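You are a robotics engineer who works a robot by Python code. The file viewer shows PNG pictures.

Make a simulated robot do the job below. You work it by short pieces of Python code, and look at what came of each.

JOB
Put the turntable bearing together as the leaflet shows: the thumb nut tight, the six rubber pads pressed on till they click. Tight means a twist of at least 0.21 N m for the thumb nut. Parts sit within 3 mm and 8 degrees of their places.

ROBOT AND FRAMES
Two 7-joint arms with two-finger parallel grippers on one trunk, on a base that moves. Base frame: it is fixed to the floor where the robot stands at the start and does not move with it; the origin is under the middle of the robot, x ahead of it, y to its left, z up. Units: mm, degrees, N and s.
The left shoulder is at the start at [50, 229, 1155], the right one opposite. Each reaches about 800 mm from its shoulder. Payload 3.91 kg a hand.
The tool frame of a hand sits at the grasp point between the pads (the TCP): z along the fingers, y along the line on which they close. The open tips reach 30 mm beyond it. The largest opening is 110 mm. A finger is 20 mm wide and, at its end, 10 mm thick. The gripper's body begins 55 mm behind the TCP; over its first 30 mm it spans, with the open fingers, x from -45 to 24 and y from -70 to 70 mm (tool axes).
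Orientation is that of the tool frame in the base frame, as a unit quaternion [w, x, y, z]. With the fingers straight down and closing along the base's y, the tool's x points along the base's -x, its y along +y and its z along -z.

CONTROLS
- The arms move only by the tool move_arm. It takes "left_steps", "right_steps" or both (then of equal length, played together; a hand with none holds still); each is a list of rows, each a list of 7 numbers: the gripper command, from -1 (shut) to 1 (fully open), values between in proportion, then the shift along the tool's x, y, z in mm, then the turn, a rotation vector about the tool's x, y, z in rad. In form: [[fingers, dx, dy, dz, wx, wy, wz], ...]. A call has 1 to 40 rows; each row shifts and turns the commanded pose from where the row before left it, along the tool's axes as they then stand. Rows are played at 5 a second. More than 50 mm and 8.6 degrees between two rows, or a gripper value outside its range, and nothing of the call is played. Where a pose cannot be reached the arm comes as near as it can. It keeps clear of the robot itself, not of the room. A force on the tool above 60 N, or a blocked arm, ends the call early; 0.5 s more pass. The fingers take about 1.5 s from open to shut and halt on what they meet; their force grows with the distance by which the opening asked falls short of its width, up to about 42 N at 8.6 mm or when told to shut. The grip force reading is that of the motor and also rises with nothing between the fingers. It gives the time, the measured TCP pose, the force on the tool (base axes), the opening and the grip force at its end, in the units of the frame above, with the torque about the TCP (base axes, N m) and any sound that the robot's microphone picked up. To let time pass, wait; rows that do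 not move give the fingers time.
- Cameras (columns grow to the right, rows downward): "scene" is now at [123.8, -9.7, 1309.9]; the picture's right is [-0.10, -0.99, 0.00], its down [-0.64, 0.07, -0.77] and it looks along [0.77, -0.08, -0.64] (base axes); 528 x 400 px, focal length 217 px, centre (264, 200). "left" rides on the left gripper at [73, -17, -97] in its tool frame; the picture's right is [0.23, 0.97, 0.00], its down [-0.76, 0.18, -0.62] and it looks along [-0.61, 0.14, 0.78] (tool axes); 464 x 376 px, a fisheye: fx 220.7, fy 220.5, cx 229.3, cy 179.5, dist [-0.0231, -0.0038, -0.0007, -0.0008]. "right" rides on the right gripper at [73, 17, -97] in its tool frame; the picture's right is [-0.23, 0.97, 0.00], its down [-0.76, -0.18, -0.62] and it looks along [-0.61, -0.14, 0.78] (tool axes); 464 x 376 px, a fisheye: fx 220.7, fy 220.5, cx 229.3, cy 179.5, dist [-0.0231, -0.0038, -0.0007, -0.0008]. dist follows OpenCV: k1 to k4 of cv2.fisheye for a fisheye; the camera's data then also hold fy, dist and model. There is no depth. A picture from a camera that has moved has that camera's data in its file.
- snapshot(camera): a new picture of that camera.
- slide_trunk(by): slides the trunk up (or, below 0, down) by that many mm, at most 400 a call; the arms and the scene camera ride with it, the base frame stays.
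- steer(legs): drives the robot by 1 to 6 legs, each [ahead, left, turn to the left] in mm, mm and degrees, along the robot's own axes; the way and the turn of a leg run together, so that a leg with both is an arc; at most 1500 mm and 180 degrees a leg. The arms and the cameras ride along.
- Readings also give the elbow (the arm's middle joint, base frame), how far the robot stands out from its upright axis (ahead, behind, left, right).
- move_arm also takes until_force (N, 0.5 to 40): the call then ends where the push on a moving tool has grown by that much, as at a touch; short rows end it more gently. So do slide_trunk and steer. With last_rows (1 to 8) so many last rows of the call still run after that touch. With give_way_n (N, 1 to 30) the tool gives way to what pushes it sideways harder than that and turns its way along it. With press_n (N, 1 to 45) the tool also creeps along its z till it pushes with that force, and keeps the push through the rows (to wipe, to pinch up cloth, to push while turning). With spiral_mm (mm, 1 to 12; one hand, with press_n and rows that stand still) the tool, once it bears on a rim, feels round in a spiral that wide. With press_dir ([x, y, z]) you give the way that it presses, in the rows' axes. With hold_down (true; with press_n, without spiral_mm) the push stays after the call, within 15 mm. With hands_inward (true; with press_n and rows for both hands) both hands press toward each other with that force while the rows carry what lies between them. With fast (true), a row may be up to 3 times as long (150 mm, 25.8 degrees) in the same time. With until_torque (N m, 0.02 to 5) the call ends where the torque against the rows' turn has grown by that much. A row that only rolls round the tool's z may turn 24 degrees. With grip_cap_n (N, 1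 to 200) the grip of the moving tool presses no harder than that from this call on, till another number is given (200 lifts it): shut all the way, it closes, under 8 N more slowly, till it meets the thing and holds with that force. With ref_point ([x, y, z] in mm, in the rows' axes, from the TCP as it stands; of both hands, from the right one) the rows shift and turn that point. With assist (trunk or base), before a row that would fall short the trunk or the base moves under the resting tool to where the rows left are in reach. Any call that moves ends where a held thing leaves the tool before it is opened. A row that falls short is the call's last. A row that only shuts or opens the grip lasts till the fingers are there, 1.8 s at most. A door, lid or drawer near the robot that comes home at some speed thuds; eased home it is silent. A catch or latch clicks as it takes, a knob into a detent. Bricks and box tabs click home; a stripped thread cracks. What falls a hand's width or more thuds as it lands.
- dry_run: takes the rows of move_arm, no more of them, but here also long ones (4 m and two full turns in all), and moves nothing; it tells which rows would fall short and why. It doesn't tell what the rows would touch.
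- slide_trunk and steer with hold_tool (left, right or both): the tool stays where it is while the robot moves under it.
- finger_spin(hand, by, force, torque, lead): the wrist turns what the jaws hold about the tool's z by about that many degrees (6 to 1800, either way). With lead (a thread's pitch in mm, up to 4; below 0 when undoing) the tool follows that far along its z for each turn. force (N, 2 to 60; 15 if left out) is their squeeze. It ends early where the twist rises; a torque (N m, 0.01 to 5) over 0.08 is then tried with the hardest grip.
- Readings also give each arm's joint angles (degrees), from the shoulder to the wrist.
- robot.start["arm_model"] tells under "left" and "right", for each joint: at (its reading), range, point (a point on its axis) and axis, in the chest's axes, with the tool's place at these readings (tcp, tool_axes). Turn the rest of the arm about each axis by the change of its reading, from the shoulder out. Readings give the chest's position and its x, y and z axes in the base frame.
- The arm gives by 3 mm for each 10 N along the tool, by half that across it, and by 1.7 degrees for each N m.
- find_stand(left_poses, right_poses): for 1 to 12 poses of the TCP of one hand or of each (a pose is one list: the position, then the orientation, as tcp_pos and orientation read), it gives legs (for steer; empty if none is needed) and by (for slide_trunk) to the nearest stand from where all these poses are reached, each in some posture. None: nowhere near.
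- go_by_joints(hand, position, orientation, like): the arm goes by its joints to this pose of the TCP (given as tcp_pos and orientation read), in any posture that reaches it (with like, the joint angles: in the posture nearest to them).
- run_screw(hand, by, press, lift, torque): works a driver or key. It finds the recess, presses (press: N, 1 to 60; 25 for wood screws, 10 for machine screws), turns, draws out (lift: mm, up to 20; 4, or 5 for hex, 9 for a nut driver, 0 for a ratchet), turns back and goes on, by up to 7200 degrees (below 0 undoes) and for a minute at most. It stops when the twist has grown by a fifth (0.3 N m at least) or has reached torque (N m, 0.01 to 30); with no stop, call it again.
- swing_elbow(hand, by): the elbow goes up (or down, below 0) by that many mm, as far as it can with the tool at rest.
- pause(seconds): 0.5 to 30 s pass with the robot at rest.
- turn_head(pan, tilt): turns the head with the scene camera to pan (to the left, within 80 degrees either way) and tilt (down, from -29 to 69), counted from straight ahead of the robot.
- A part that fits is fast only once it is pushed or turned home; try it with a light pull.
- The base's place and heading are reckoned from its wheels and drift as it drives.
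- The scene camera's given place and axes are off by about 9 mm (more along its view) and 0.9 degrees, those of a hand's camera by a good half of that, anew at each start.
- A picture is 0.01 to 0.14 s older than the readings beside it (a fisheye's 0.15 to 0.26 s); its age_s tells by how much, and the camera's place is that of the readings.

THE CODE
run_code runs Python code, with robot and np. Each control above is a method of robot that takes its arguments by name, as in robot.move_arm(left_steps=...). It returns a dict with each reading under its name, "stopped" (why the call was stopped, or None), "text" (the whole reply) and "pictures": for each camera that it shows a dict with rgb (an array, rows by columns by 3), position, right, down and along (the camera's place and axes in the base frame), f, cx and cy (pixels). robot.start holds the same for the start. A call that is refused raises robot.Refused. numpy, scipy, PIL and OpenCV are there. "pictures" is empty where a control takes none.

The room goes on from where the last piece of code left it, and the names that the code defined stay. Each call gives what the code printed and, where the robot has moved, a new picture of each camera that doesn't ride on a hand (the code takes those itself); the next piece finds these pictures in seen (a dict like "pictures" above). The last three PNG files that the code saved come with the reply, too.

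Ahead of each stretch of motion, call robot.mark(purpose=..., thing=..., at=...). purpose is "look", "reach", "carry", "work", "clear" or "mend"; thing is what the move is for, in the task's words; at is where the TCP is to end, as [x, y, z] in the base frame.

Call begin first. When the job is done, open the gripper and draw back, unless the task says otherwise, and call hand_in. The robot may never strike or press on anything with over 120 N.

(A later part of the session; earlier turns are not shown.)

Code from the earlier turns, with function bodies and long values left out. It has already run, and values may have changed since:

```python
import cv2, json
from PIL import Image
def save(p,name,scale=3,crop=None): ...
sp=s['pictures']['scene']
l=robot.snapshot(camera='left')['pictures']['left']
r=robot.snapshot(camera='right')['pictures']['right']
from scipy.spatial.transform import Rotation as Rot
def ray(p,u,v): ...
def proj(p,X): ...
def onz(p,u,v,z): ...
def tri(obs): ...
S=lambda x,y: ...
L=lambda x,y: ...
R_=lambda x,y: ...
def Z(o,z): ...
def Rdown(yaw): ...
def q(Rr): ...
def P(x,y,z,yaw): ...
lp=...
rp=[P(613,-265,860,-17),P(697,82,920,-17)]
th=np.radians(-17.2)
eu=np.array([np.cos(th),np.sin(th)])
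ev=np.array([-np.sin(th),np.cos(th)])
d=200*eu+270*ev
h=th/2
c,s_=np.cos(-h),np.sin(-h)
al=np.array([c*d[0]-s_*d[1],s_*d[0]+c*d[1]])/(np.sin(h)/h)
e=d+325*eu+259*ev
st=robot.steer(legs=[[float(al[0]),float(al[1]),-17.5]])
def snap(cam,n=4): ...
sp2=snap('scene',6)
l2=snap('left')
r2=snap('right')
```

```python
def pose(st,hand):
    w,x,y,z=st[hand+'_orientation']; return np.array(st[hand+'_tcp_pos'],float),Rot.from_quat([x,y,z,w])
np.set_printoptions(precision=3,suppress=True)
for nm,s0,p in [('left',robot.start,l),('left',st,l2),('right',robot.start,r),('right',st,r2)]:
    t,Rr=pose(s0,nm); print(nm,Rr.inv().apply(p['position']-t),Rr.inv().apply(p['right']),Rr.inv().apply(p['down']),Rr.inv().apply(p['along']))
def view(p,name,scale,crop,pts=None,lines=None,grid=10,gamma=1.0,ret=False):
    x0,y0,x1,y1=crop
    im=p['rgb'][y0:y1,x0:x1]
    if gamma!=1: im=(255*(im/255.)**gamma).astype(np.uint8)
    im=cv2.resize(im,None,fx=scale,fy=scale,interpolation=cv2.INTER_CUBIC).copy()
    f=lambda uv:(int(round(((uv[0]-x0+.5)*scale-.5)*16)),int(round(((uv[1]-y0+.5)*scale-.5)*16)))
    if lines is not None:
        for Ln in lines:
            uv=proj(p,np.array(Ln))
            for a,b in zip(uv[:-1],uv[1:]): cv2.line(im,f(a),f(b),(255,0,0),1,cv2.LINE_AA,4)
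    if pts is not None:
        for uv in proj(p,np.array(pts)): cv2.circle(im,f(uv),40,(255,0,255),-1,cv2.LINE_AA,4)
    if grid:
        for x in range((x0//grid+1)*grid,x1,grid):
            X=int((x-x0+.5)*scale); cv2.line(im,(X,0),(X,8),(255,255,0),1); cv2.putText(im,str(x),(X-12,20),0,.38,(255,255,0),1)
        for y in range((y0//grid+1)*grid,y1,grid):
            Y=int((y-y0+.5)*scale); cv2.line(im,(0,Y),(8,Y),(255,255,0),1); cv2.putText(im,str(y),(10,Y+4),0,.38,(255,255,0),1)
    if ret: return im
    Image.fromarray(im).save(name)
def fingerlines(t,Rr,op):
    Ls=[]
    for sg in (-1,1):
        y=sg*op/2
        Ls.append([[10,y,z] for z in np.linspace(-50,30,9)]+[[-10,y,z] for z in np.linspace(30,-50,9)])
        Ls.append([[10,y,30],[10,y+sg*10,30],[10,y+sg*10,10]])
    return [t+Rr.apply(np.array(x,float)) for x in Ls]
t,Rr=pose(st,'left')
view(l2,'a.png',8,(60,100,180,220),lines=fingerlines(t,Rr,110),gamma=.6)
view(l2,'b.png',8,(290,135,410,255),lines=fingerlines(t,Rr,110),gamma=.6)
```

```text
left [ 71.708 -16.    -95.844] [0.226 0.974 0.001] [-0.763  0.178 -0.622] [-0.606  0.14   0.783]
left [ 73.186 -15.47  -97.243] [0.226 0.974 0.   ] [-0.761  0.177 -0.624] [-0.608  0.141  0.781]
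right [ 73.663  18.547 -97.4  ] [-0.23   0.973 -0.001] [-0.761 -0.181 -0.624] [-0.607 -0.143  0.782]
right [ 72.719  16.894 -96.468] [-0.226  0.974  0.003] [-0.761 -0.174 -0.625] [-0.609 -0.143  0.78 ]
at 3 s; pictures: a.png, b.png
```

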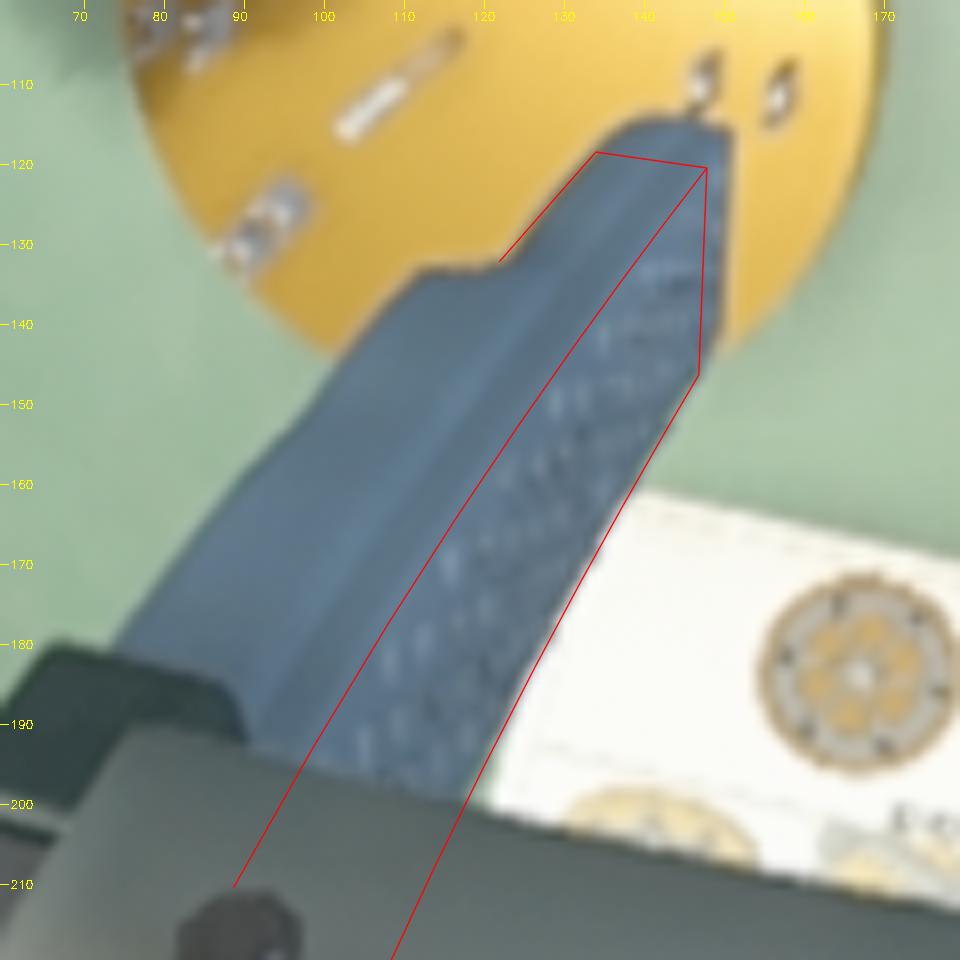

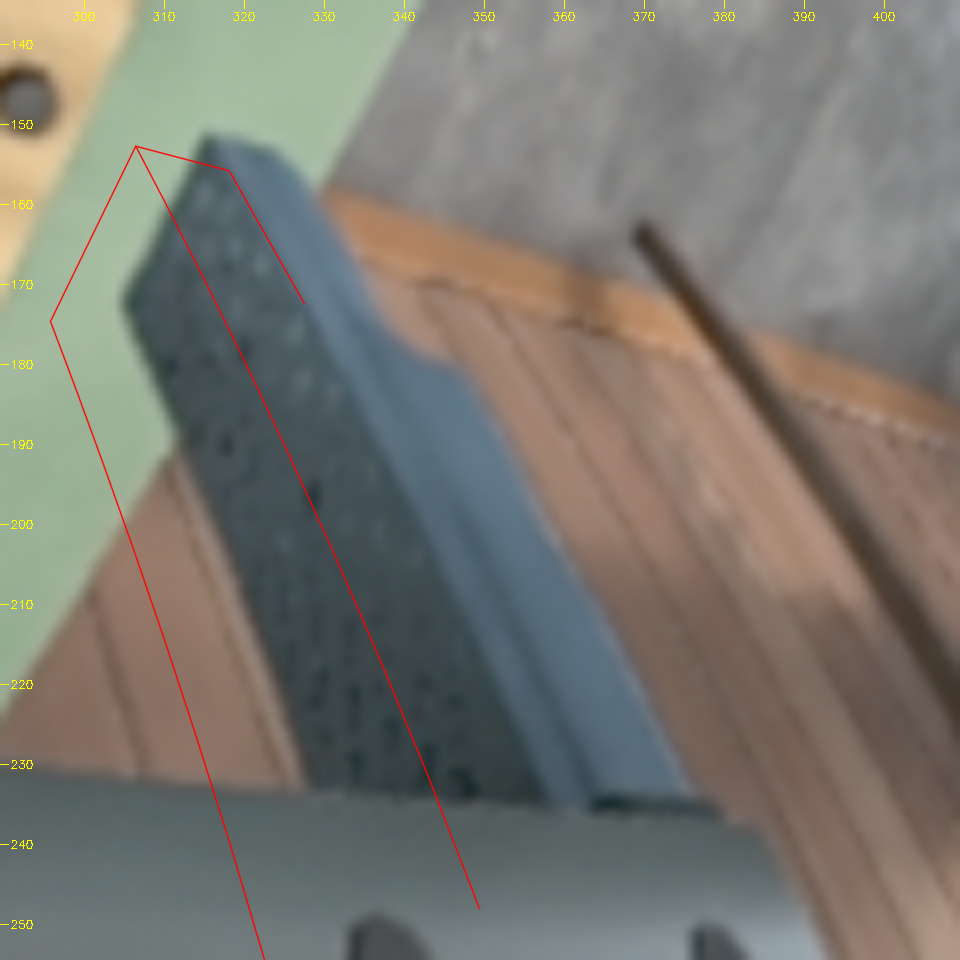

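```python
from scipy.optimize import least_squares
from scipy.ndimage import map_coordinates
def nominal(hand):
    sg=1 if hand=='left' else -1
    rt=np.array([.2263*sg,.9741,0]); al=np.array([-.6075,.1411*sg,.7817]); al/=np.linalg.norm(al); rt-=al*(al@rt); rt/=np.linalg.norm(rt)
    dn=np.cross(al,rt)
    return np.array([73,-17*sg,-97.]),np.stack([rt,dn,al],1)
def toolcam(hand,par,base):
    c,M=nominal(hand); M2=Rot.from_rotvec(np.radians(par[3:6])).as_matrix()@M
    p=dict(base); p['position']=c+par[:3]; p['right'],p['down'],p['along']=M2.T
    return p
def darkcent(p,u,v,rad=7):
    g=p['rgb'].astype(float).mean(2); 
    for _ in range(4):
        yy,xx=np.mgrid[int(v)-rad-3:int(v)+rad+4,int(u)-rad-3:int(u)+rad+4]
        rr=np.hypot(xx-u,yy-v); gg=g[yy,xx]; ring=(rr>rad)&(rr<rad+2.5)
        A=np.stack([np.ones(ring.sum()),xx[ring]-u,yy[ring]-v],1); co=np.linalg.lstsq(A,gg[ring],rcond=None)[0]
        bg=co[0]+co[1]*(xx-u)+co[2]*(yy-v); w=np.clip((bg-gg)/bg,0,.25)*(rr<=rad)
        u,v=(w*xx).sum()/w.sum(),(w*yy).sum()/w.sum()
    return u,v
view(l2,'a.png',4,(40,180,420,280),gamma=.5); view(r2,'b.png',4,(50,190,430,290),gamma=.5)
im1=view(r2,'',6,(80,140,180,250),gamma=.6,ret=True); im2=view(r2,'',6,(305,105,415,215),gamma=.6,ret=True)
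Image.fromarray(np.hstack([im1,im2])).save('c.png')
for u,v,rad in [(89.5,218,10),(164,235.5,11),(339,255,8),(380.5,255.3,7)]: print(darkcent(l2,u,v,rad))
for u,v,rad in [(84.5,262,7),(130,264,8),(317,245,11),(388,225.5,10)]: print(darkcent(r2,u,v,rad))
```

```text
(np.float64(89.30204890224512), np.float64(217.4530361426006))
(np.float64(163.62177281987985), np.float64(235.68844128093096))
(np.float64(338.16246043560403), np.float64(254.66324111283677))
(np.float64(379.6020299683998), np.float64(255.03486492517672))
(np.float64(83.60618965299412), np.float64(261.3093783593145))
(np.float64(129.63856061953382), np.float64(263.1731167819191))
(np.float64(316.52417976800336), np.float64(244.28765195697883))
(np.float64(387.66873594723745), np.float64(225.1736490755356))
at 3 s; pictures: a.png, b.png, c.png
```

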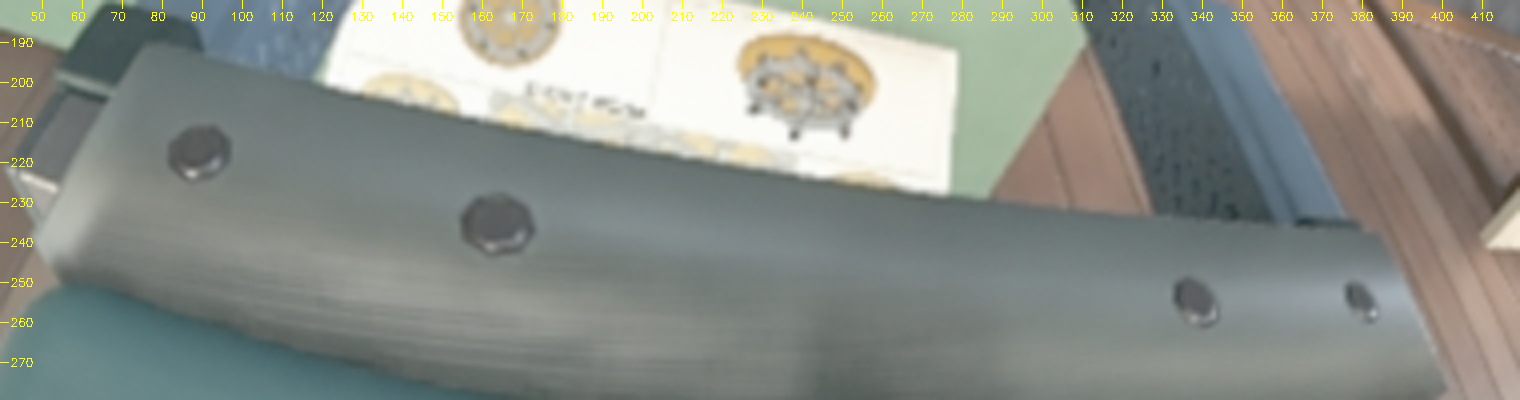

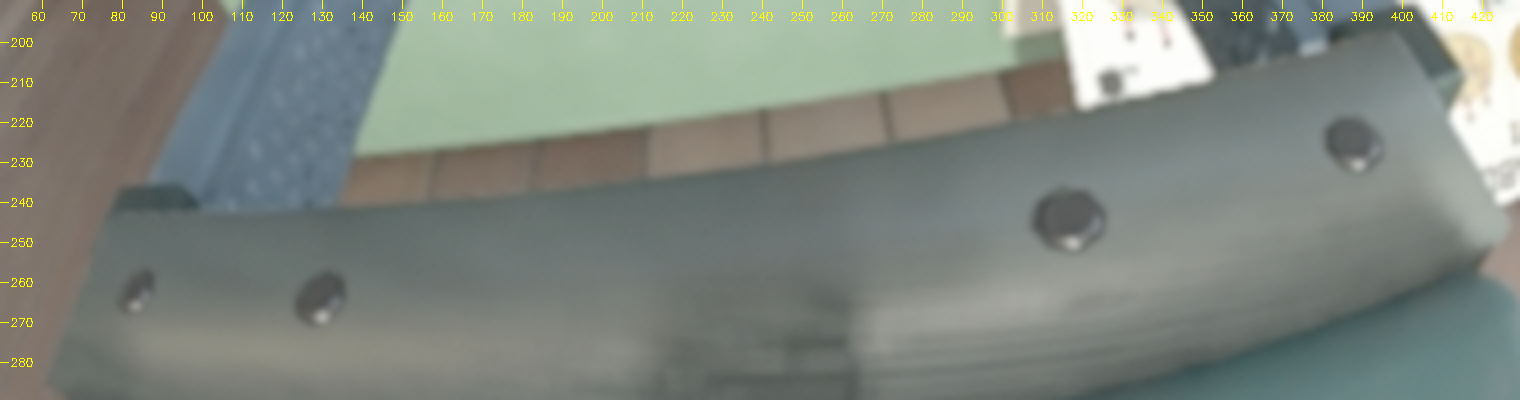

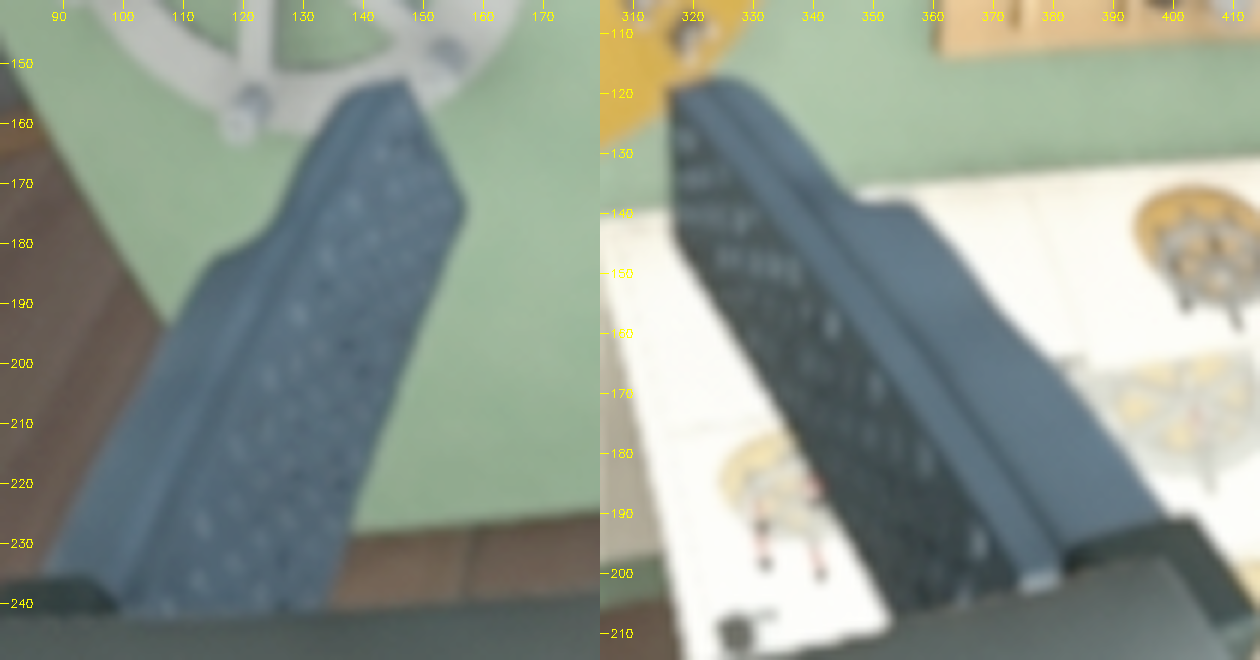

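```python
obsF={'left':dict(c=[((10,-55,30),(151.3,115.3)),((-10,-55,30),(149.7,141.0)),((10,55,30),(315.2,150.6)),((-10,55,30),(304.8,172.3))],
   s=[(89.3,217.45),(163.6,235.7),(338.2,254.7),(379.6,255.0)]),
 'right':dict(c=[((10,-55,30),(147.0,152.4)),((-10,-55,30),(157.2,174.2)),((10,55,30),(315.6,119.0)),((-10,55,30),(316.6,144.5))],
   s=[(83.6,261.3),(129.6,263.2),(316.5,244.3),(387.7,225.2)])}
imgs={'left':l2,'right':r2}
def edgepts(p,cam,A,B,n=12,w=3.0):
    out=[]; g=p['rgb'].astype(float)
    for tt in np.linspace(0,1,n):
        X=np.array(A)+tt*(np.array(B)-np.array(A)); uv=proj(cam,X); d=proj(cam,X+.01*(np.array(B)-np.array(A)))-uv; d/=np.linalg.norm(d); nn=np.array([-d[1],d[0]])
        s=np.arange(-w,w+.01,.1); pr=np.stack([np.mean([map_coordinates(g[...,c],[uv[1]+s*nn[1]+k*d[1],uv[0]+s*nn[0]+k*d[0]],order=3) for k in (-1,0,1)],0) for c in range(3)],1)
        gr=np.linalg.norm(np.gradient(pr,axis=0),axis=1); i=gr.argmax()
        if 3<i<len(s)-4: out.append((X,uv+s[i]*nn,nn))
    return out
def fitmount(E=None):
    def res(x):
        o=[]
        for i,h in enumerate(('left','right')):
            par=x[6*i:6*i+6]; cam=toolcam(h,par,imgs[h])
            for X,uv in obsF[h]['c']: o+=list((proj(cam,X)-uv)/.6)
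            sx,sz,y1,y2=x[12:16]
            for y,uv in zip((-y2,-y1,y1,y2),obsF[h]['s']): o+=list((proj(cam,[sx,y,sz])-uv)/.5)
            o+=list(par[:3]/3.5)+list(par[3:]/.4)
            if E:
                for X,uv,nn in E[h]: o.append((proj(cam,X)-uv)@nn/.8)
        return np.array(o)
    s=least_squares(res,np.r_[np.zeros(12),20,-62,28,52],loss='soft_l1'); return s
s=fitmount(); print(s.x, np.round(s.fun,1))
E={}
for i,h in enumerate(('left','right')):
    cam=toolcam(h,s.x[6*i:6*i+6],imgs[h]); E[h]=[]
    for y in (-55,55):
        E[h]+=edgepts(imgs[h],cam,(-10,y,26),(-10,y,-20))+edgepts(imgs[h],cam,(7,y,30),(-7,y,30),5)
    E[h]+=edgepts(imgs[h],cam,(10,55,26),(10,55,-25),8,2)
s=fitmount(E); print(s.x, np.round(s.fun,1)); print(np.sqrt(np.diag(np.linalg.inv(s.jac.T@s.jac))))
mount={'left':s.x[:6].copy(),'right':s.x[6:12].copy()}
cam=toolcam('left',mount['left'],l2); I3=Rot.identity()
Image.fromarray(np.hstack([view(cam,'',6,(60,100,180,220),lines=fingerlines(np.zeros(3),I3,110),gamma=.6,ret=True),view(cam,'',6,(290,135,410,255),lines=fingerlines(np.zeros(3),I3,110),gamma=.6,ret=True)])).save('a.png')
```

```text
[ -5.44   -2.096   4.219   0.085  -0.291  -0.332  -5.068  -3.198   7.182
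   0.014   0.022  -0.549  23.21  -62.339  24.795  45.235] [ 0.4 -1.   0.4  1.8  0.9 -0.4 -1.   1.  -0.3  0.5  0.  -0.3 -0.   0.2
 -0.1 -0.8 -1.6 -0.6  1.2  0.2 -0.7 -0.8  0.2 -2.   2.   0.5  0.4 -1.4
 -0.4  2.1 -0.3  0.6 -0.   0.3 -0.1 -0.6 -0.2  0.  -1.4 -0.9  2.1  0.
  0.1 -1.4]
[ -5.979  -2.247   4.177   0.04   -0.151  -0.419  -5.551  -3.13    7.282
  -0.008   0.021  -0.509  22.666 -62.208  24.855  45.326] [ 0.2 -1.6  0.1  1.3  1.  -0.6 -0.9  0.9 -0.3  0.4  0.1 -0.4 -0.2  0.2
 -0.5 -0.7 -1.7 -0.6  1.2  0.1 -0.4 -1.  -0.  -0.  -0.1 -0.3  0.1 -0.4
 -0.3 -0.3 -0.3 -0.3 -0.3  0.5  0.3  0.3  0.2  0.3  0.4  0.2  0.5  0.5
  0.4  0.3  0.5  0.8  0.6  0.6  0.7  0.3 -0.4  0.  -0.2  0.  -0.5 -0.7
 -0.7 -0.7 -0.5 -0.7 -1.  -0.8 -0.8 -0.5 -2.7  1.4 -0.1  0.2 -2.5 -0.5
  1.1 -0.4  0.9 -0.2  0.5 -0.2 -0.6 -0.2 -0.1 -1.6 -0.9  2.1 -0.   0.1
 -1.3 -0.  -0.3 -0.3 -0.3 -0.4 -0.2 -0.3 -0.1 -0.3 -0.1 -0.3  0.1 -0.3
 -0.3 -0.3 -0.  -0.2  0.4  0.5  0.4  0.6  0.6  0.7  0.8  0.7  0.5  0.4
  0.6  0.7 -0.3 -0.4  0.1  0.1  0.1 -0.6 -0.3 -0.8 -0.6 -1.  -0.9 -0.9]
[0.444 0.598 0.407 0.16  0.253 0.206 0.412 0.465 0.408 0.128 0.247 0.179
 0.819 0.586 0.444 0.751]
at 3 s; pictures: a.png
```

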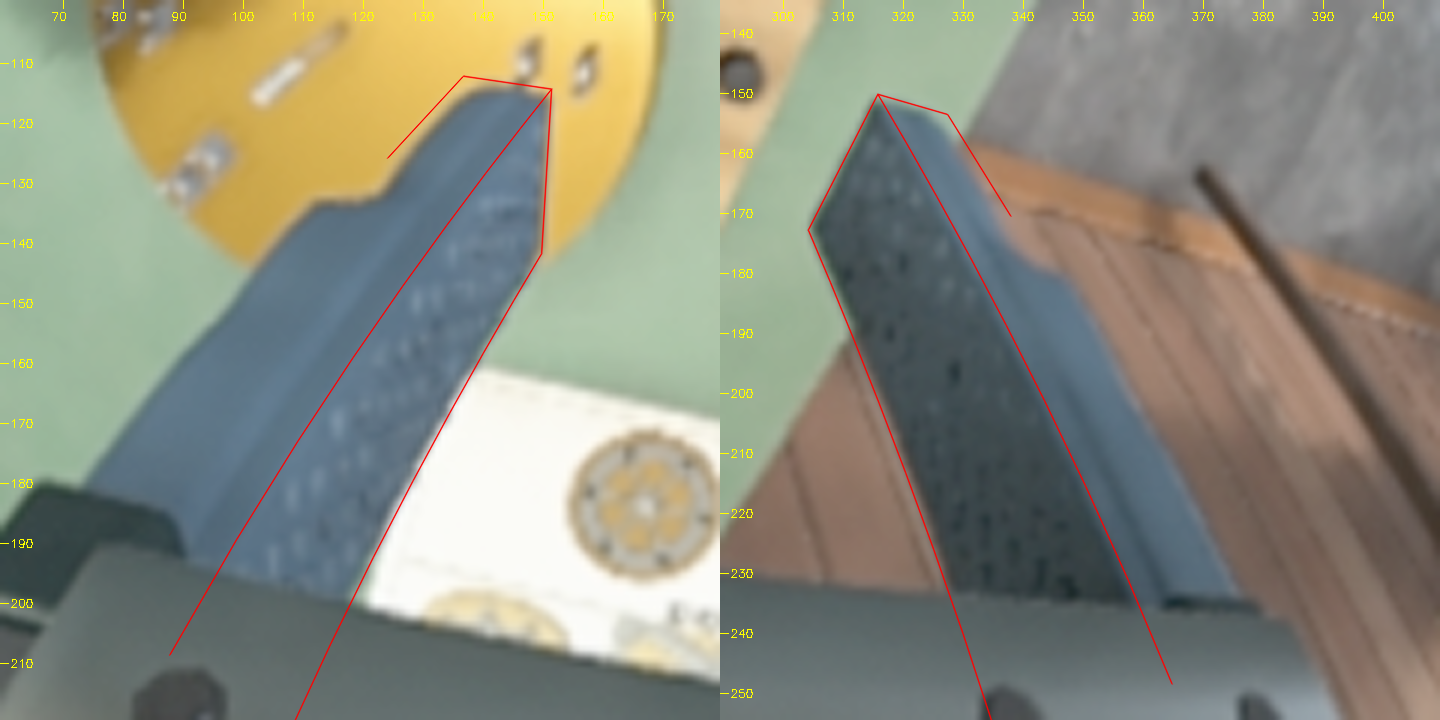

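```python
def toolpose_from_cam(p,hand):
    c,M=nominal(hand); Mw=np.stack([p['right'],p['down'],p['along']],1)
    Rr=Rot.from_matrix(Mw@M.T); return p['position']-Rr.apply(c),Rr
def fix(p,hand,par=None,tp=None):
    t,Rr=toolpose_from_cam(p,hand) if tp is None else tp
    c=toolcam(hand,mount[hand] if par is None else par,p)
    o=dict(p); o['position']=t+Rr.apply(c['position'])
    for k in ('right','down','along'): o[k]=Rr.apply(c[k])
    o['t']=t; o['R']=Rr; o['raw']=p; o['hand']=hand
    return o
L2=fix(l2,'left'); R2=fix(r2,'right')
print(L2['t'],st['left_tcp_pos'],L2['R'].as_euler('zyx',degrees=True),pose(st,'left')[1].as_euler('zyx',degrees=True))
view(L2,'a.png',9,(185,50,335,180)); view(R2,'b.png',9,(208,12,345,142)); view(L2,'c.png',9,(70,42,180,148))
```

```text
[ 664.725  345.408 1196.468] [664.4, 343.9, 1196.2] [-162.276   -0.109  179.904] [-162.281   -0.131  179.904]
at 3 s; pictures: a.png, b.png, c.png
```

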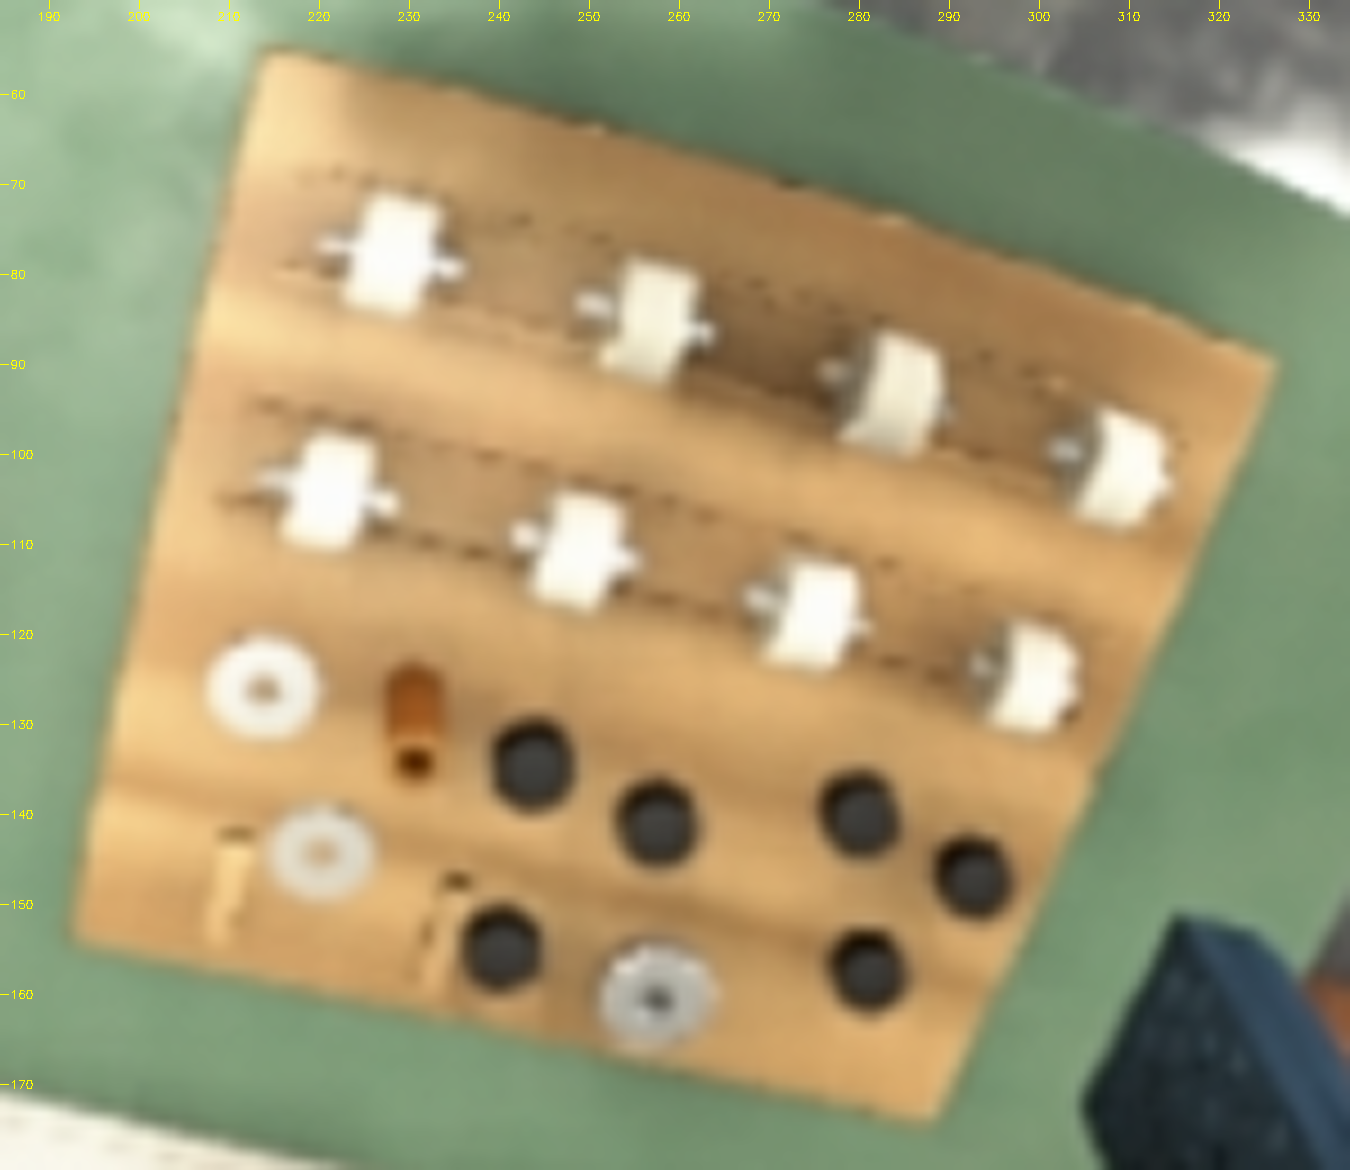

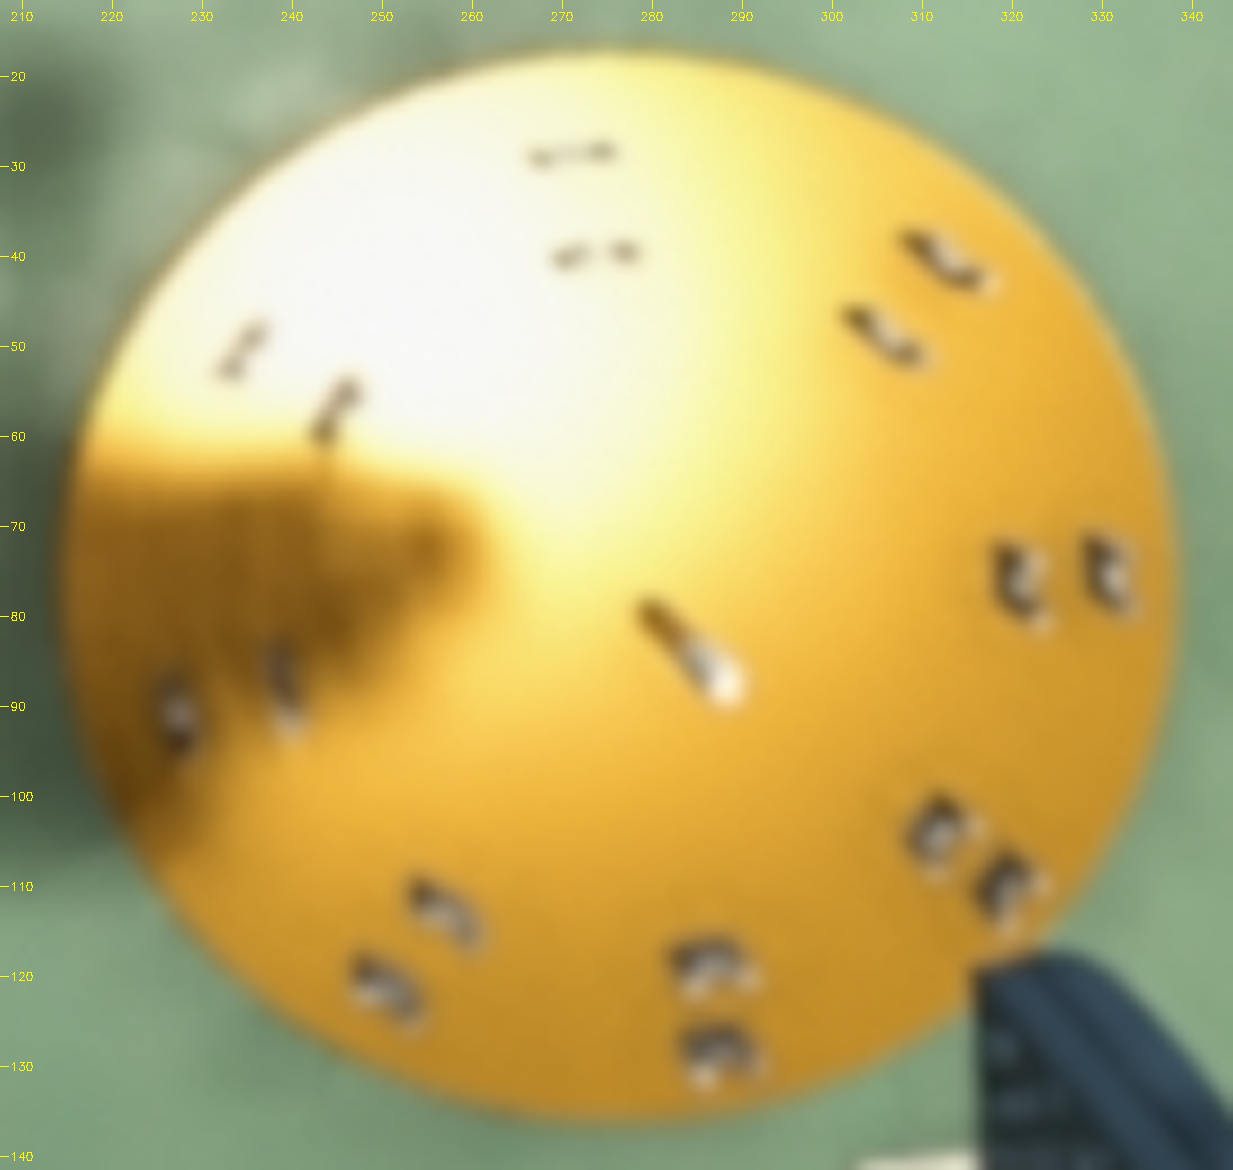

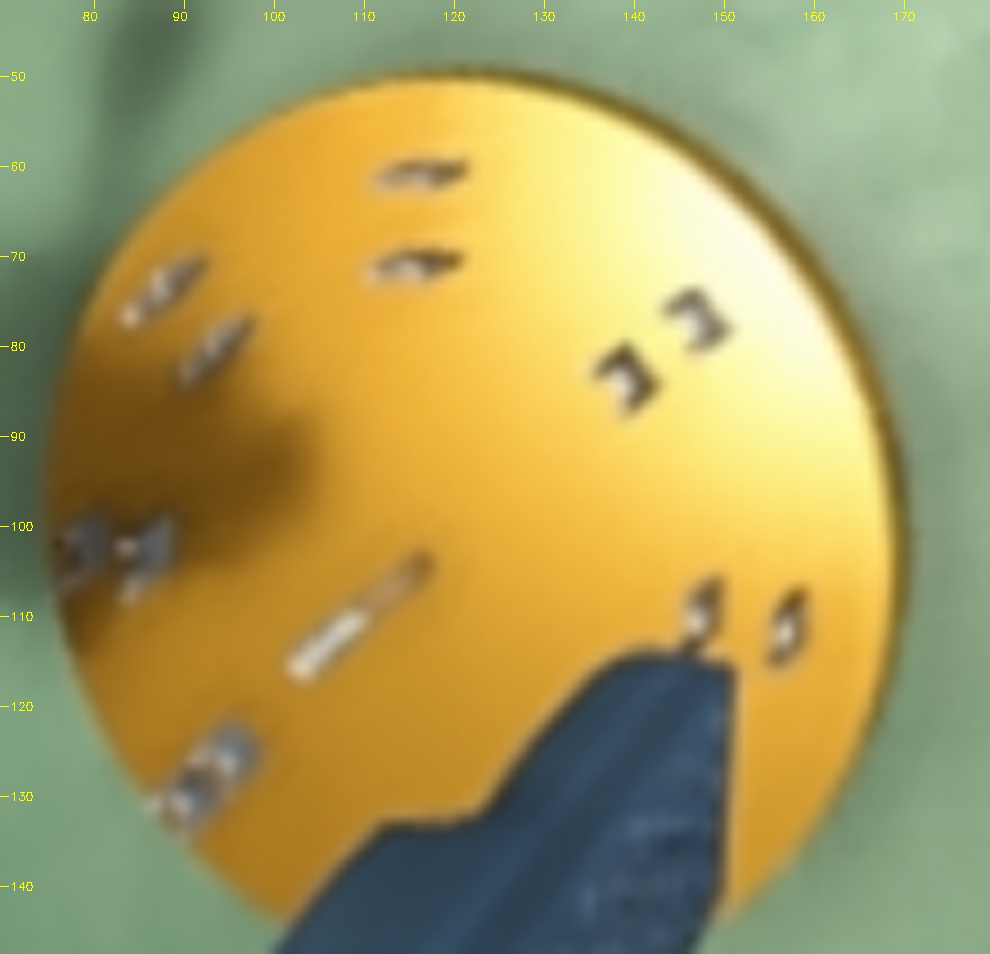

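```python
def O(p,crop,scale): return lambda x,y:(p,crop[0]+(x+.5)/scale-.5,crop[1]+(y+.5)/scale-.5)
La=O(L2,(185,50),9); Rb=O(R2,(208,12),9); Lc=O(L2,(70,42),9); Sb=O(sp2,(0,235),9); Sc=O(sp2,(180,210),7); Rf=O(R2,(0,0),2)
np.set_printoptions(precision=1,suppress=True)
print('post top',tri([Rb(724,685),Lc(300,667)]),tri([Rb(724,685),Lc(300,667),Sc(414,252)]))
print('post bot',tri([Rb(650,610),Lc(422,563)]),tri([Rb(650,610),Lc(422,563),Sc(428,368)]))
print('fork f in',tri([Rb(595,253),Lc(412,265)]),tri([Rb(595,253),Lc(412,265),Sc(437,576)]))
print('fork f out',tri([Rb(572,153),Lc(418,176)]))
print('fork l in',tri([Rb(1020,582),Lc(700,620)]),'out',tri([Rb(1112,578),Lc(787,632)]))
print('tray FR',tri([La(263,45),Rf(715,25)]),tri([La(263,45),Rf(715,25),Sb(1297,925)]))
print('tray BR',tri([La(70,940),Rf(724,228)]),tri([La(70,940),Rf(724,228),Sb(1542,55)]))
print('w1',tri([La(264,689),Rf(751,160)]),tri([La(264,689),Rf(751,160),Sb(1336,302)]))
print('w2',tri([La(322,853),Rf(765,193)]),tri([La(322,853),Rf(765,193),Sb(1291,183)]))
print('nut',tri([La(657,998),Rf(822,205)]),tri([La(657,998),Rf(822,205),Sb(955,140)]))
rl=[(391,255),(646,320),(887,394),(1112,468),(326,490),(575,551),(807,612),(1027,677)]
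for a in rl: print(Z(La(*a),843))
```

```text
post top (array([712.5,  73.6, 902.3]), [array([0.5, 1. ]), array([-0.1, -0.9])]) (array([712.4,  73.3, 899.8]), [array([-0. ,  0.7]), array([ 0.4, -1.4]), array([-0.1, -0.8])])
post bot (array([712.4,  73.3, 833.7]), [array([0.4, 0.8]), array([-0.1, -0.7])]) (array([712.4,  73.1, 831.8]), [array([0.1, 0.6]), array([ 0.2, -1. ]), array([-0. , -0.5])])
fork f in (array([631.8,  98.3, 845.5]), [array([0.5, 0.9]), array([-0.1, -0.9])]) (array([631.3,  97.7, 842.5]), [array([-0.2,  0.8]), array([ 0.2, -1.3]), array([-0.3, -0.8])])
fork f out (array([610. , 104.7, 845. ]), [array([0.5, 0.9]), array([-0.1, -0.9])])
fork l in (array([738.2, 154.2, 846.2]), [array([0.4, 0.8]), array([-0. , -0.8])]) out (array([745.4, 176.2, 846.4]), [array([0.3, 0.6]), array([-0. , -0.6])])
tray FR (array([639.2, 311. , 819.6]), [array([-0. , -0.7]), array([0.3, 0.6])]) (array([638.3, 311.5, 812.3]), [array([ 0.4, -1.4]), array([-1.4,  0.2]), array([-1.3, -1.6])])
tray BR (array([875.6, 232.7, 823.7]), [array([-0. , -0.7]), array([0.3, 0.7])]) (array([877. , 233.3, 817. ]), [array([ 0.7, -1.7]), array([-0.7,  0. ]), array([-0.3, -1.7])])
w1 (array([804.2, 295.1, 824.3]), [array([-0. , -0.7]), array([0.3, 0.6])]) (array([805. , 296.4, 817.3]), [array([ 0.8, -1.6]), array([-0.8, -0. ]), array([-0.3, -1.8])])
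w2 (array([853.4, 305.4, 824.3]), [array([-0. , -0.8]), array([0.3, 0.7])]) (array([854.6, 307.1, 817.6]), [array([ 0.8, -1.8]), array([-0.6,  0. ]), array([-0. , -1.8])])
nut (array([895.9, 393.5, 839.1]), [array([-0., -1.]), array([0.3, 0.9])]) (array([897.8, 395.7, 832.4]), [array([ 0.6, -1.9]), array([-0.6,  0.3]), array([-0.4, -1.7])])
[690.2 336.6 843. ]
[708.9 393.1 843. ]
[728.2 449.4 843. ]
[746.6 506.8 843. ]
[746.5 317.1 843. ]
[766.1 374.6 843. ]
[784.4 430.9 843. ]
[803.4 488.6 843. ]
at 3 s; pictures: none, as the robot has not moved
```

```python
from scipy.spatial.transform import Slerp
cmd={}; last={'st':st}; log=[]
for h,p in (('left',L2),('right',R2)):
    t,Rr=pose(st,h); cmd[h]=[(t+p['t'])/2,p['R'],110.]
def yawof(Rr):
    x=-Rr.apply([1,0,0]); return np.degrees(np.arctan2(x[1],x[0]))
def dense(start,wps,blend):
    W=[start]+[[np.array(w[0],float),Rdown(w[1]) if np.isscalar(w[1]) else w[1],w[2]] for w in wps]
    n=len(W)-1; Ls=[max(np.linalg.norm(W[i+1][0]-W[i][0]),1e-6) for i in range(n)]
    rv=[(W[i+1][1]*W[i][1].inv()).as_rotvec() for i in range(n)]
    def at(i,f): return W[i][0]+f*(W[i+1][0]-W[i][0])
    out=[]
    def ori(s):
        i=min(int(s),n-1); f=s-i; return Rot.from_rotvec(rv[i]*f)*W[i][1], W[i][2]+f*(W[i+1][2]-W[i][2])
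    bl=blend if hasattr(blend,'__len__') else [blend]*(n-1)
    for i in range(n):
        f0=min(bl[i-1]/Ls[i],.5) if i>0 else 0; f1=1-min(bl[i]/Ls[i],.5) if i<n-1 else 1
        for f in np.linspace(f0,f1,60): out.append((at(i,f),i+f))
        if i<n-1:
            g=min(bl[i]/Ls[i+1],.5); A,B,C=at(i,f1),W[i+1][0],at(i+1,g)
            for u in np.linspace(0,1,40)[1:-1]:
                out.append(((1-u)**2*A+2*u*(1-u)*B+u*u*C,(1-u)**2*(i+f1)+2*u*(1-u)*(i+1)+u*u*(i+1+g)))
    return np.array([o[0] for o in out]),np.array([o[1] for o in out]),ori
def plan(hand,wps,blend=25,v=44,w=8.0,a0=.3,a1=.2,start=None,gfix=None):
    start=start or cmd[hand]
    Pp,ss,ori=dense(start,wps,blend)
    Rs=Rot.concatenate([ori(s)[0] for s in ss])
    dl=np.maximum(np.linalg.norm(np.diff(Pp,axis=0),axis=1)/v,np.degrees((Rs[1:]*Rs[:-1].inv()).magnitude())/w)+1e-9
    cl=np.r_[0,np.cumsum(dl)]; T=cl[-1]
    N=1
    while True:
        k=np.arange(N); stp=np.minimum(1,np.minimum(a0+.35*k,a1+.3*(N-1-k)))
        if stp.sum()>=T: break
        N+=1
    cs=np.cumsum(stp)*T/stp.sum()
    poses=[]
    for c in cs:
        p=np.array([np.interp(c,cl,Pp[:,j]) for j in range(3)]); Rr,o=ori(np.interp(c,cl,ss)); poses.append([p,Rr,o])
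    return poses
def torows(start,poses):
    rows=[]; p0,R0=start[0],start[1]
    for p,Rr,o in poses:
        rows.append([float(np.clip(o/55-1,-1,1))]+[float(x) for x in R0.inv().apply(p-p0)]+[float(x) for x in (R0.inv()*Rr).as_rotvec()]); p0,R0=p,Rr
    return rows
def brief(s,hand):
    t,Rr=pose(s,hand); e=(Rr*Rdown(yawof(Rr)).inv()).as_rotvec(degrees=True)
    print(f"t={s['time']} stop={s['stopped']} tcp={t} yaw={yawof(Rr):.1f} tilt={e[:2]} cmd={cmd[hand][0]} F={s[hand+'_force']} M={s[hand+'_moment']} op={s[hand+'_opening']} gf={s[hand+'_finger_force']} j={s[hand+'_joint angles']}")
    ex=[x for x in s['text'].split('\n') if not any(x.startswith(k) for k in ('time','left_','right_','trunk travel','robot x','stands out','chest','head pan'))]
    if ex: print('   ',ex)
def run(hand,poses,**kw):
    rows=torows(cmd[hand],poses)
    s=robot.move_arm(**{hand+'_steps':rows},**kw); last['st']=s
    if s['stopped'] or 'press_n' in kw:
        t,Rr=pose(s,hand); cmd[hand]=[t,Rr,poses[-1][2]]
    else: cmd[hand]=list(poses[-1])
    log.append((hand,list(cmd[hand]),s)); brief(s,hand); return s
def go(hand,wps,blend=25,v=44,w=8.,a0=.3,a1=.2,**kw): return run(hand,plan(hand,wps,blend,v,w,a0,a1),**kw)
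def dry(hand,wps,start=None,**k):
    print(robot.dry_run(**{hand+'_steps':torows(cmd[hand],plan(hand,wps,**k))})['text'])
shots=[]
def look(hand,n=3):
    p=fix(snap(hand,n),hand); p['cmd']=list(cmd[hand]); p['st']=last['st']; shots.append(p)
    t,Rr=pose(last['st'],hand); print('shot',len(shots)-1,'cam-tcp',p['t'],'read',t,'cmd',cmd[hand][0],'yaw %.2f'%yawof(p['R'])); return p
def mark(pu,th,at): robot.mark(purpose=pu,thing=th,at=[float(x) for x in at])
wps=[([690,337,930],-108.3,48)]
dry('left',wps)
print(robot.dry_run(left_steps=torows(cmd['left'],[[np.array(x[0],float),Rdown(x[1]),48] for x in [([690,337,858],-108.3),([690,337,930],-108.3),([804,44,930],-17.5),([804,44,870],-17.5),([804,490,930],-108.3),([804,490,858],-108.3),([900,480,860],-18),([900,395,860],-18)]]))['text'])
```

```text
every row is in reach
left hand would fall short: row 3, 4, 5, 8 (row 3: joint 1, 2 at its end (1 is at the shoulder); short by 176.0 mm and 51.0 degrees; another posture of the arm reaches the last pose; with assist the robot looks for a place from which the rows are in reach)
at 3 s; pictures: scene
```

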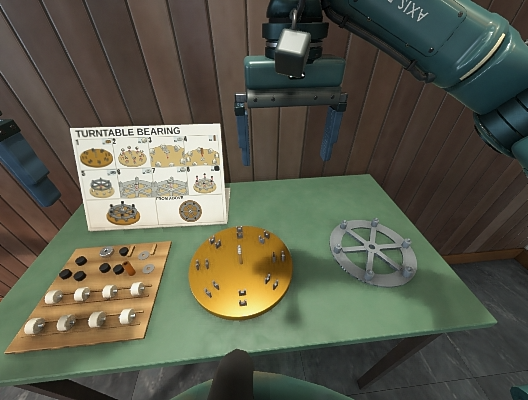

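```python
AM=robot.start['arm_model']
def fk(hand,j,s=None,full=False):
    s=s or last['st']; m=AM[hand]; Rr=np.eye(3); t=np.zeros(3); pts=[]
    for i in range(7):
        a=np.array(m['axis'][i]); a=a/np.linalg.norm(a); p=np.array(m['point'][i]); pts.append(Rr@p+t)
        Ri=Rot.from_rotvec(a*np.radians(j[i]-m['at'][i])).as_matrix()
        t=t+Rr@(p-Ri@p); Rr=Rr@Ri
    C=np.array(s['chest axes']).T; c=np.array(s['chest position'])
    P_=C@(Rr@np.array(m['tcp'])+t)+c; M=C@Rr@np.array(m['tool_axes']).T
    if full: return P_,Rot.from_matrix(M),np.array([C@x+c for x in pts])
    return P_,Rot.from_matrix(M)
print(fk('left',st['left_joint angles'])[0],st['left_tcp_pos'],fk('right',st['right_joint angles'])[0])
def ik(hand,p,Rr,j0,wreg=.02,jref=None):
    rg=np.array(AM[hand]['range']); jref=j0 if jref is None else jref
    def f(j):
        a,b=fk(hand,j); return np.r_[a-p,(b*Rr.inv()).as_rotvec(degrees=True)*3,(j-jref)*wreg]
    s=least_squares(f,np.clip(j0,rg[:,0]+1,rg[:,1]-1),bounds=(rg[:,0],rg[:,1])); return s.x,np.linalg.norm(s.fun[:6])
rng=np.random.default_rng(0); rg=np.array(AM['left']['range'])
sols=[]
for _ in range(30):
    j,e=ik('left',np.array([690,337,930.]),Rdown(-108.3),rng.uniform(rg[:,0],rg[:,1]),.002)
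    if e<1: sols.append(j)
for j in sorted(sols,key=lambda j:j[0]): print(j, fk('left',j,full=True)[2][3])
```

```text
[ 663.2  343.  1196.1] [664.4, 343.9, 1196.2] [ 640.9   -1.4 1180.9]
[-66.  115.8  55.3 127.2  90.4 -73.6 -30.7] [ 608.6  613.8 1204.3]
[-59.5 118.2  47.5 127.2 -87.7  69.8 149.2] [ 609.5  607.7 1223.1]
[-59.1 118.4  46.9 127.2 -87.6  69.5 149.2] [ 609.5  607.2 1224.4]
[-47.9 125.5  32.6 127.2 -82.9  60.1 148.3] [ 610.2  586.4 1267.6]
[-44.2 129.4  27.2 127.2 -80.3  55.4 147.5] [ 609.8  573.4 1287.6]
[-36.  147.   11.6 127.2 -66.   37.1 139.8] [ 603.3  503.9 1354.5]
[  33.3   52.7  -29.9  127.2   69.5 -115.   -37.8] [580.3 589.7 999.5]
[  33.3   52.7  -29.8  127.2 -110.5  115.   142.1] [580.3 589.7 999.6]
[  33.3   52.7  -29.8  127.2 -110.5  115.   142.1] [580.3 589.7 999.6]
[ 54.9  64.7 -57.2 127.2  78.7 -98.9 -33.1] [ 595.2  619.1 1077.6]
[ 131.8   54.8 -147.   127.2  -83.    60.4  148.3] [ 610.2  587.4 1266.1]
[ 131.8   54.8 -147.   127.2  -83.    60.4  148.3] [ 610.2  587.4 1266.1]
at 3 s; pictures: none, as the robot has not moved
```

```python
jA=np.array([60,58,-58,127,76,-100,-33.])
C0=np.array([712.4,73.3]); A0=-17.5
def fork(k,C=None,a0=None,rad=96.):
    a=(A0 if a0 is None else a0)+45*k; return (C0 if C is None else C)+rad*np.array([np.cos(np.radians(a)),np.sin(np.radians(a))]),a
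for k in range(8):
    p,a=fork(k)
    for yaw in (a,a-180,a-360):
        if -215<yaw<80:
            for z in (872,930):
                j,e=ik('left',np.r_[p,z],Rdown(yaw),jA+[0,0,0,0,0,0,yaw+108+40]); print(k,p,yaw,z,j,round(e,1),fk('left',j,full=True)[2][3])
for p,yaw in [((746,507,850),-108),((803,489,850),-108),((900,395,850),-18),((900,480,850),-18),((804,295,850),-18)]:
    j,e=ik('left',np.array(p,float),Rdown(yaw),jA+[0,0,0,0,0,0,yaw+108]); print(p,yaw,j,round(e,1),fk('left',j,full=True)[2][3])
```

```text
0 [804.   44.4] -17.5 872 [ 71.5   5.2 -74.2  58.7  67.  -91.8  50.8] 0.0 [ 675.6  316.4 1060.2]
0 [804.   44.4] -17.5 930 [ 76.4   5.9 -71.9  61.5  69.9 -97.7  52.3] 0.0 [ 683.5  318.  1086.7]
0 [804.   44.4] -197.5 872 [  71.5    5.2  -74.2   58.7   67.   -91.8 -129.2] 0.0 [ 675.6  316.3 1060.2]
0 [804.   44.4] -197.5 930 [  76.4    5.9  -71.9   61.5   69.9  -97.7 -127.6] 0.0 [ 683.4  317.9 1086.7]
1 [797.6 117.6] 27.5 872 [ 68.2  19.7 -73.   77.   67.9 -94.   98.7] 0.0 [ 683.2  395.5 1048.7]
1 [797.6 117.6] 27.5 930 [  73.1   20.1  -70.3   79.4   71.6 -100.1  100.2] 0.0 [ 691.   395.1 1073.7]
1 [797.6 117.6] -152.5 872 [ 68.3  19.7 -73.   77.   67.9 -94.  -81.3] 0.0 [ 683.2  395.3 1048.7]
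1 [797.6 117.6] -152.5 930 [  73.1   20.   -70.3   79.4   71.6 -100.1  -79.8] 0.0 [ 691.   394.9 1073.7]
2 [741.3 164.9] 72.5 872 [ 63.7  30.7 -72.4  98.   68.1 -96.2 152.8] 0.0 [ 672.6  456.6 1036.8]
2 [741.3 164.9] 72.5 930 [  68.7   30.6  -68.8  100.2   73.4 -102.6  154.6] 0.0 [ 681.8  453.5 1060.2]
2 [741.3 164.9] -107.5 872 [ 63.7  30.6 -72.4  97.9  68.1 -96.2 -27.2] 0.0 [ 672.6  456.5 1036.8]
2 [741.3 164.9] -107.5 930 [  68.7   30.6  -68.8  100.2   73.4 -102.6  -25.4] 0.0 [ 681.8  453.4 1060.2]
3 [668.1 158.5] -62.5 872 [ 61.   30.4 -74.3 111.2  66.7 -98.8  30.8] 0.0 [ 666.9  456.8 1024.1]
3 [668.1 158.5] -62.5 930 [  66.4   29.8  -70.   113.5   73.9 -104.8   33.3] 0.0 [ 678.4  450.4 1048.6]
4 [620.8 102.2] -17.5 872 [  61.6   19.   -77.7  109.3   65.1 -100.6   85.3] 0.0 [ 668.7  395.3 1015. ]
4 [620.8 102.2] -17.5 930 [  67.3   18.   -73.3  111.6   72.6 -106.    88.2] 0.0 [ 680.8  386.6 1042.9]
4 [620.8 102.2] -197.5 872 [  61.6   18.9  -77.7  109.3   65.1 -100.6  -94.7] 0.0 [ 668.7  395.2 1015. ]
4 [620.8 102.2] -197.5 930 [  67.3   18.   -73.3  111.6   72.6 -106.   -91.8] 0.0 [ 680.8  386.5 1042.9]
5 [627.2  29. ] 27.5 872 [ 64.5   6.1 -78.8  93.4  64.8 -99.  128. ] 0.0 [ 663.3  325.1 1023.7]
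5 [627.2  29. ] 27.5 930 [  70.     5.5  -74.9   95.6   70.8 -104.2  130.3] 0.0 [ 673.6  318.4 1052.6]
5 [627.2  29. ] -152.5 872 [ 64.5   6.1 -78.8  93.3  64.8 -98.9 -52.1] 0.0 [ 663.3  325.  1023.7]
5 [627.2  29. ] -152.5 930 [  70.     5.5  -74.9   95.6   70.8 -104.2  -49.7] 0.0 [ 673.6  318.3 1052.6]
6 [683.5 -18.3] 72.5 872 [ 68.4  -2.1 -77.6  72.1  65.2 -95.1 160.9] 0.0 [ 656.7  280.7 1043.8]
6 [683.5 -18.3] 72.5 930 [  73.7   -2.1  -74.4   74.5   69.6 -100.5  162.7] 0.0 [ 665.5  278.1 1072. ]
6 [683.5 -18.3] -107.5 872 [ 68.4  -2.1 -77.6  72.   65.2 -95.1 -19.2] 0.0 [ 656.6  280.6 1043.8]
6 [683.5 -18.3] -107.5 930 [  73.7   -2.1  -74.4   74.5   69.5 -100.5  -17.3] 0.0 [ 665.5  278.  1072. ]
7 [756.7 -11.9] -62.5 872 [ 71.4  -3.4 -75.6  56.2  66.  -91.9  12.1] 0.0 [ 659.2  272.6 1060.1]
7 [756.7 -11.9] -62.5 930 [ 76.5  -2.8 -73.1  59.1  69.2 -97.6  13.8] 0.0 [ 667.6  273.5 1087.3]
(746, 507, 850) -108 [ 47.7  85.9 -67.  108.6  80.8 -72.7 -66.7] 0.0 [ 518.4  680.4 1132.2]
(803, 489, 850) -108 [ 49.   74.6 -61.3  96.2  78.6 -80.  -70.3] 0.0 [ 557.7  653.5 1096. ]
(900, 395, 850) -18 [ 61.1  49.1 -62.7  70.4  71.  -88.   16.9] 0.0 [ 643.4  550.8 1056.9]
(900, 480, 850) -18 [ 58.5  57.2 -60.4  68.   73.8 -86.    6.8] 0.0 [ 620.6  588.  1066.6]
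(804, 295, 850) -18 [ 56.9  47.6 -64.8  95.3  68.4 -91.5  42.2] 0.0 [ 638.7  546.2 1039.5]
at 3 s; pictures: none, as the robot has not moved
```

```python
j0=np.array(st['left_joint angles']); j1,e=ik('left',np.array([690,337,950.]),Rdown(-108.3),jA); print(j1)
for f in np.linspace(0,1,9):
    a,b,pts=fk('left',j0+f*(j1-j0),full=True); print(a,b.apply([0,0,1]),pts[3])
view(R2,'a.png',9,(80,70,176,170))
Ra=O(R2,(80,70),9)
print(tri([Rf(248,249),(L2,26.3,102),Sc(1343,257)]))
for xy in [(260,172),(321,228),(306,299),(243,315),(187,271),(192,198)]: print(Z(Rf(*xy),835))
```

```text
[  58.3   64.8  -56.9  127.6   82.  -100.9  -32.4]
[ 663.2  343.  1196.1] [-0. -0. -1.] [ 508.3  599.5 1359.3]
[ 679.7  399.6 1176.7] [ 0. -0. -1.] [ 489.4  636.7 1326.8]
[ 687.5  441.5 1145.1] [ 0. -0. -1.] [ 478.7  664.9 1286.4]
[ 690.9  464.  1105. ] [-0.  -0.1 -1. ] [ 477.7  683.1 1241.7]
[ 692.8  466.  1062.2] [-0.  -0.1 -1. ] [ 486.8  690.3 1196.7]
[ 694.1  449.3 1022.2] [-0.1 -0.1 -1. ] [ 505.6  686.7 1155.3]
[694.5 418.5 989.2] [-0.1 -0.1 -1. ] [ 532.3  672.6 1121.3]
[693.3 379.1 965.2] [-0.1 -0.1 -1. ] [ 564.5  649.3 1097.5]
[690. 337. 950.] [ 0.  0. -1.] [ 599.   618.3 1085.8]
(array([ 619.8, -280.8,  820.1]), [array([1. , 0.8]), array([-0.5, -0.4]), array([0.2, 0.5])])
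[ 554.8 -196.5  835. ]
[ 647.6 -179.8  835. ]
[ 707.9 -253.9  835. ]
[ 677.6 -344.6  835. ]
[ 583.6 -367.   835. ]
[ 521.  -287.6  835. ]
at 3 s; pictures: a.png
```

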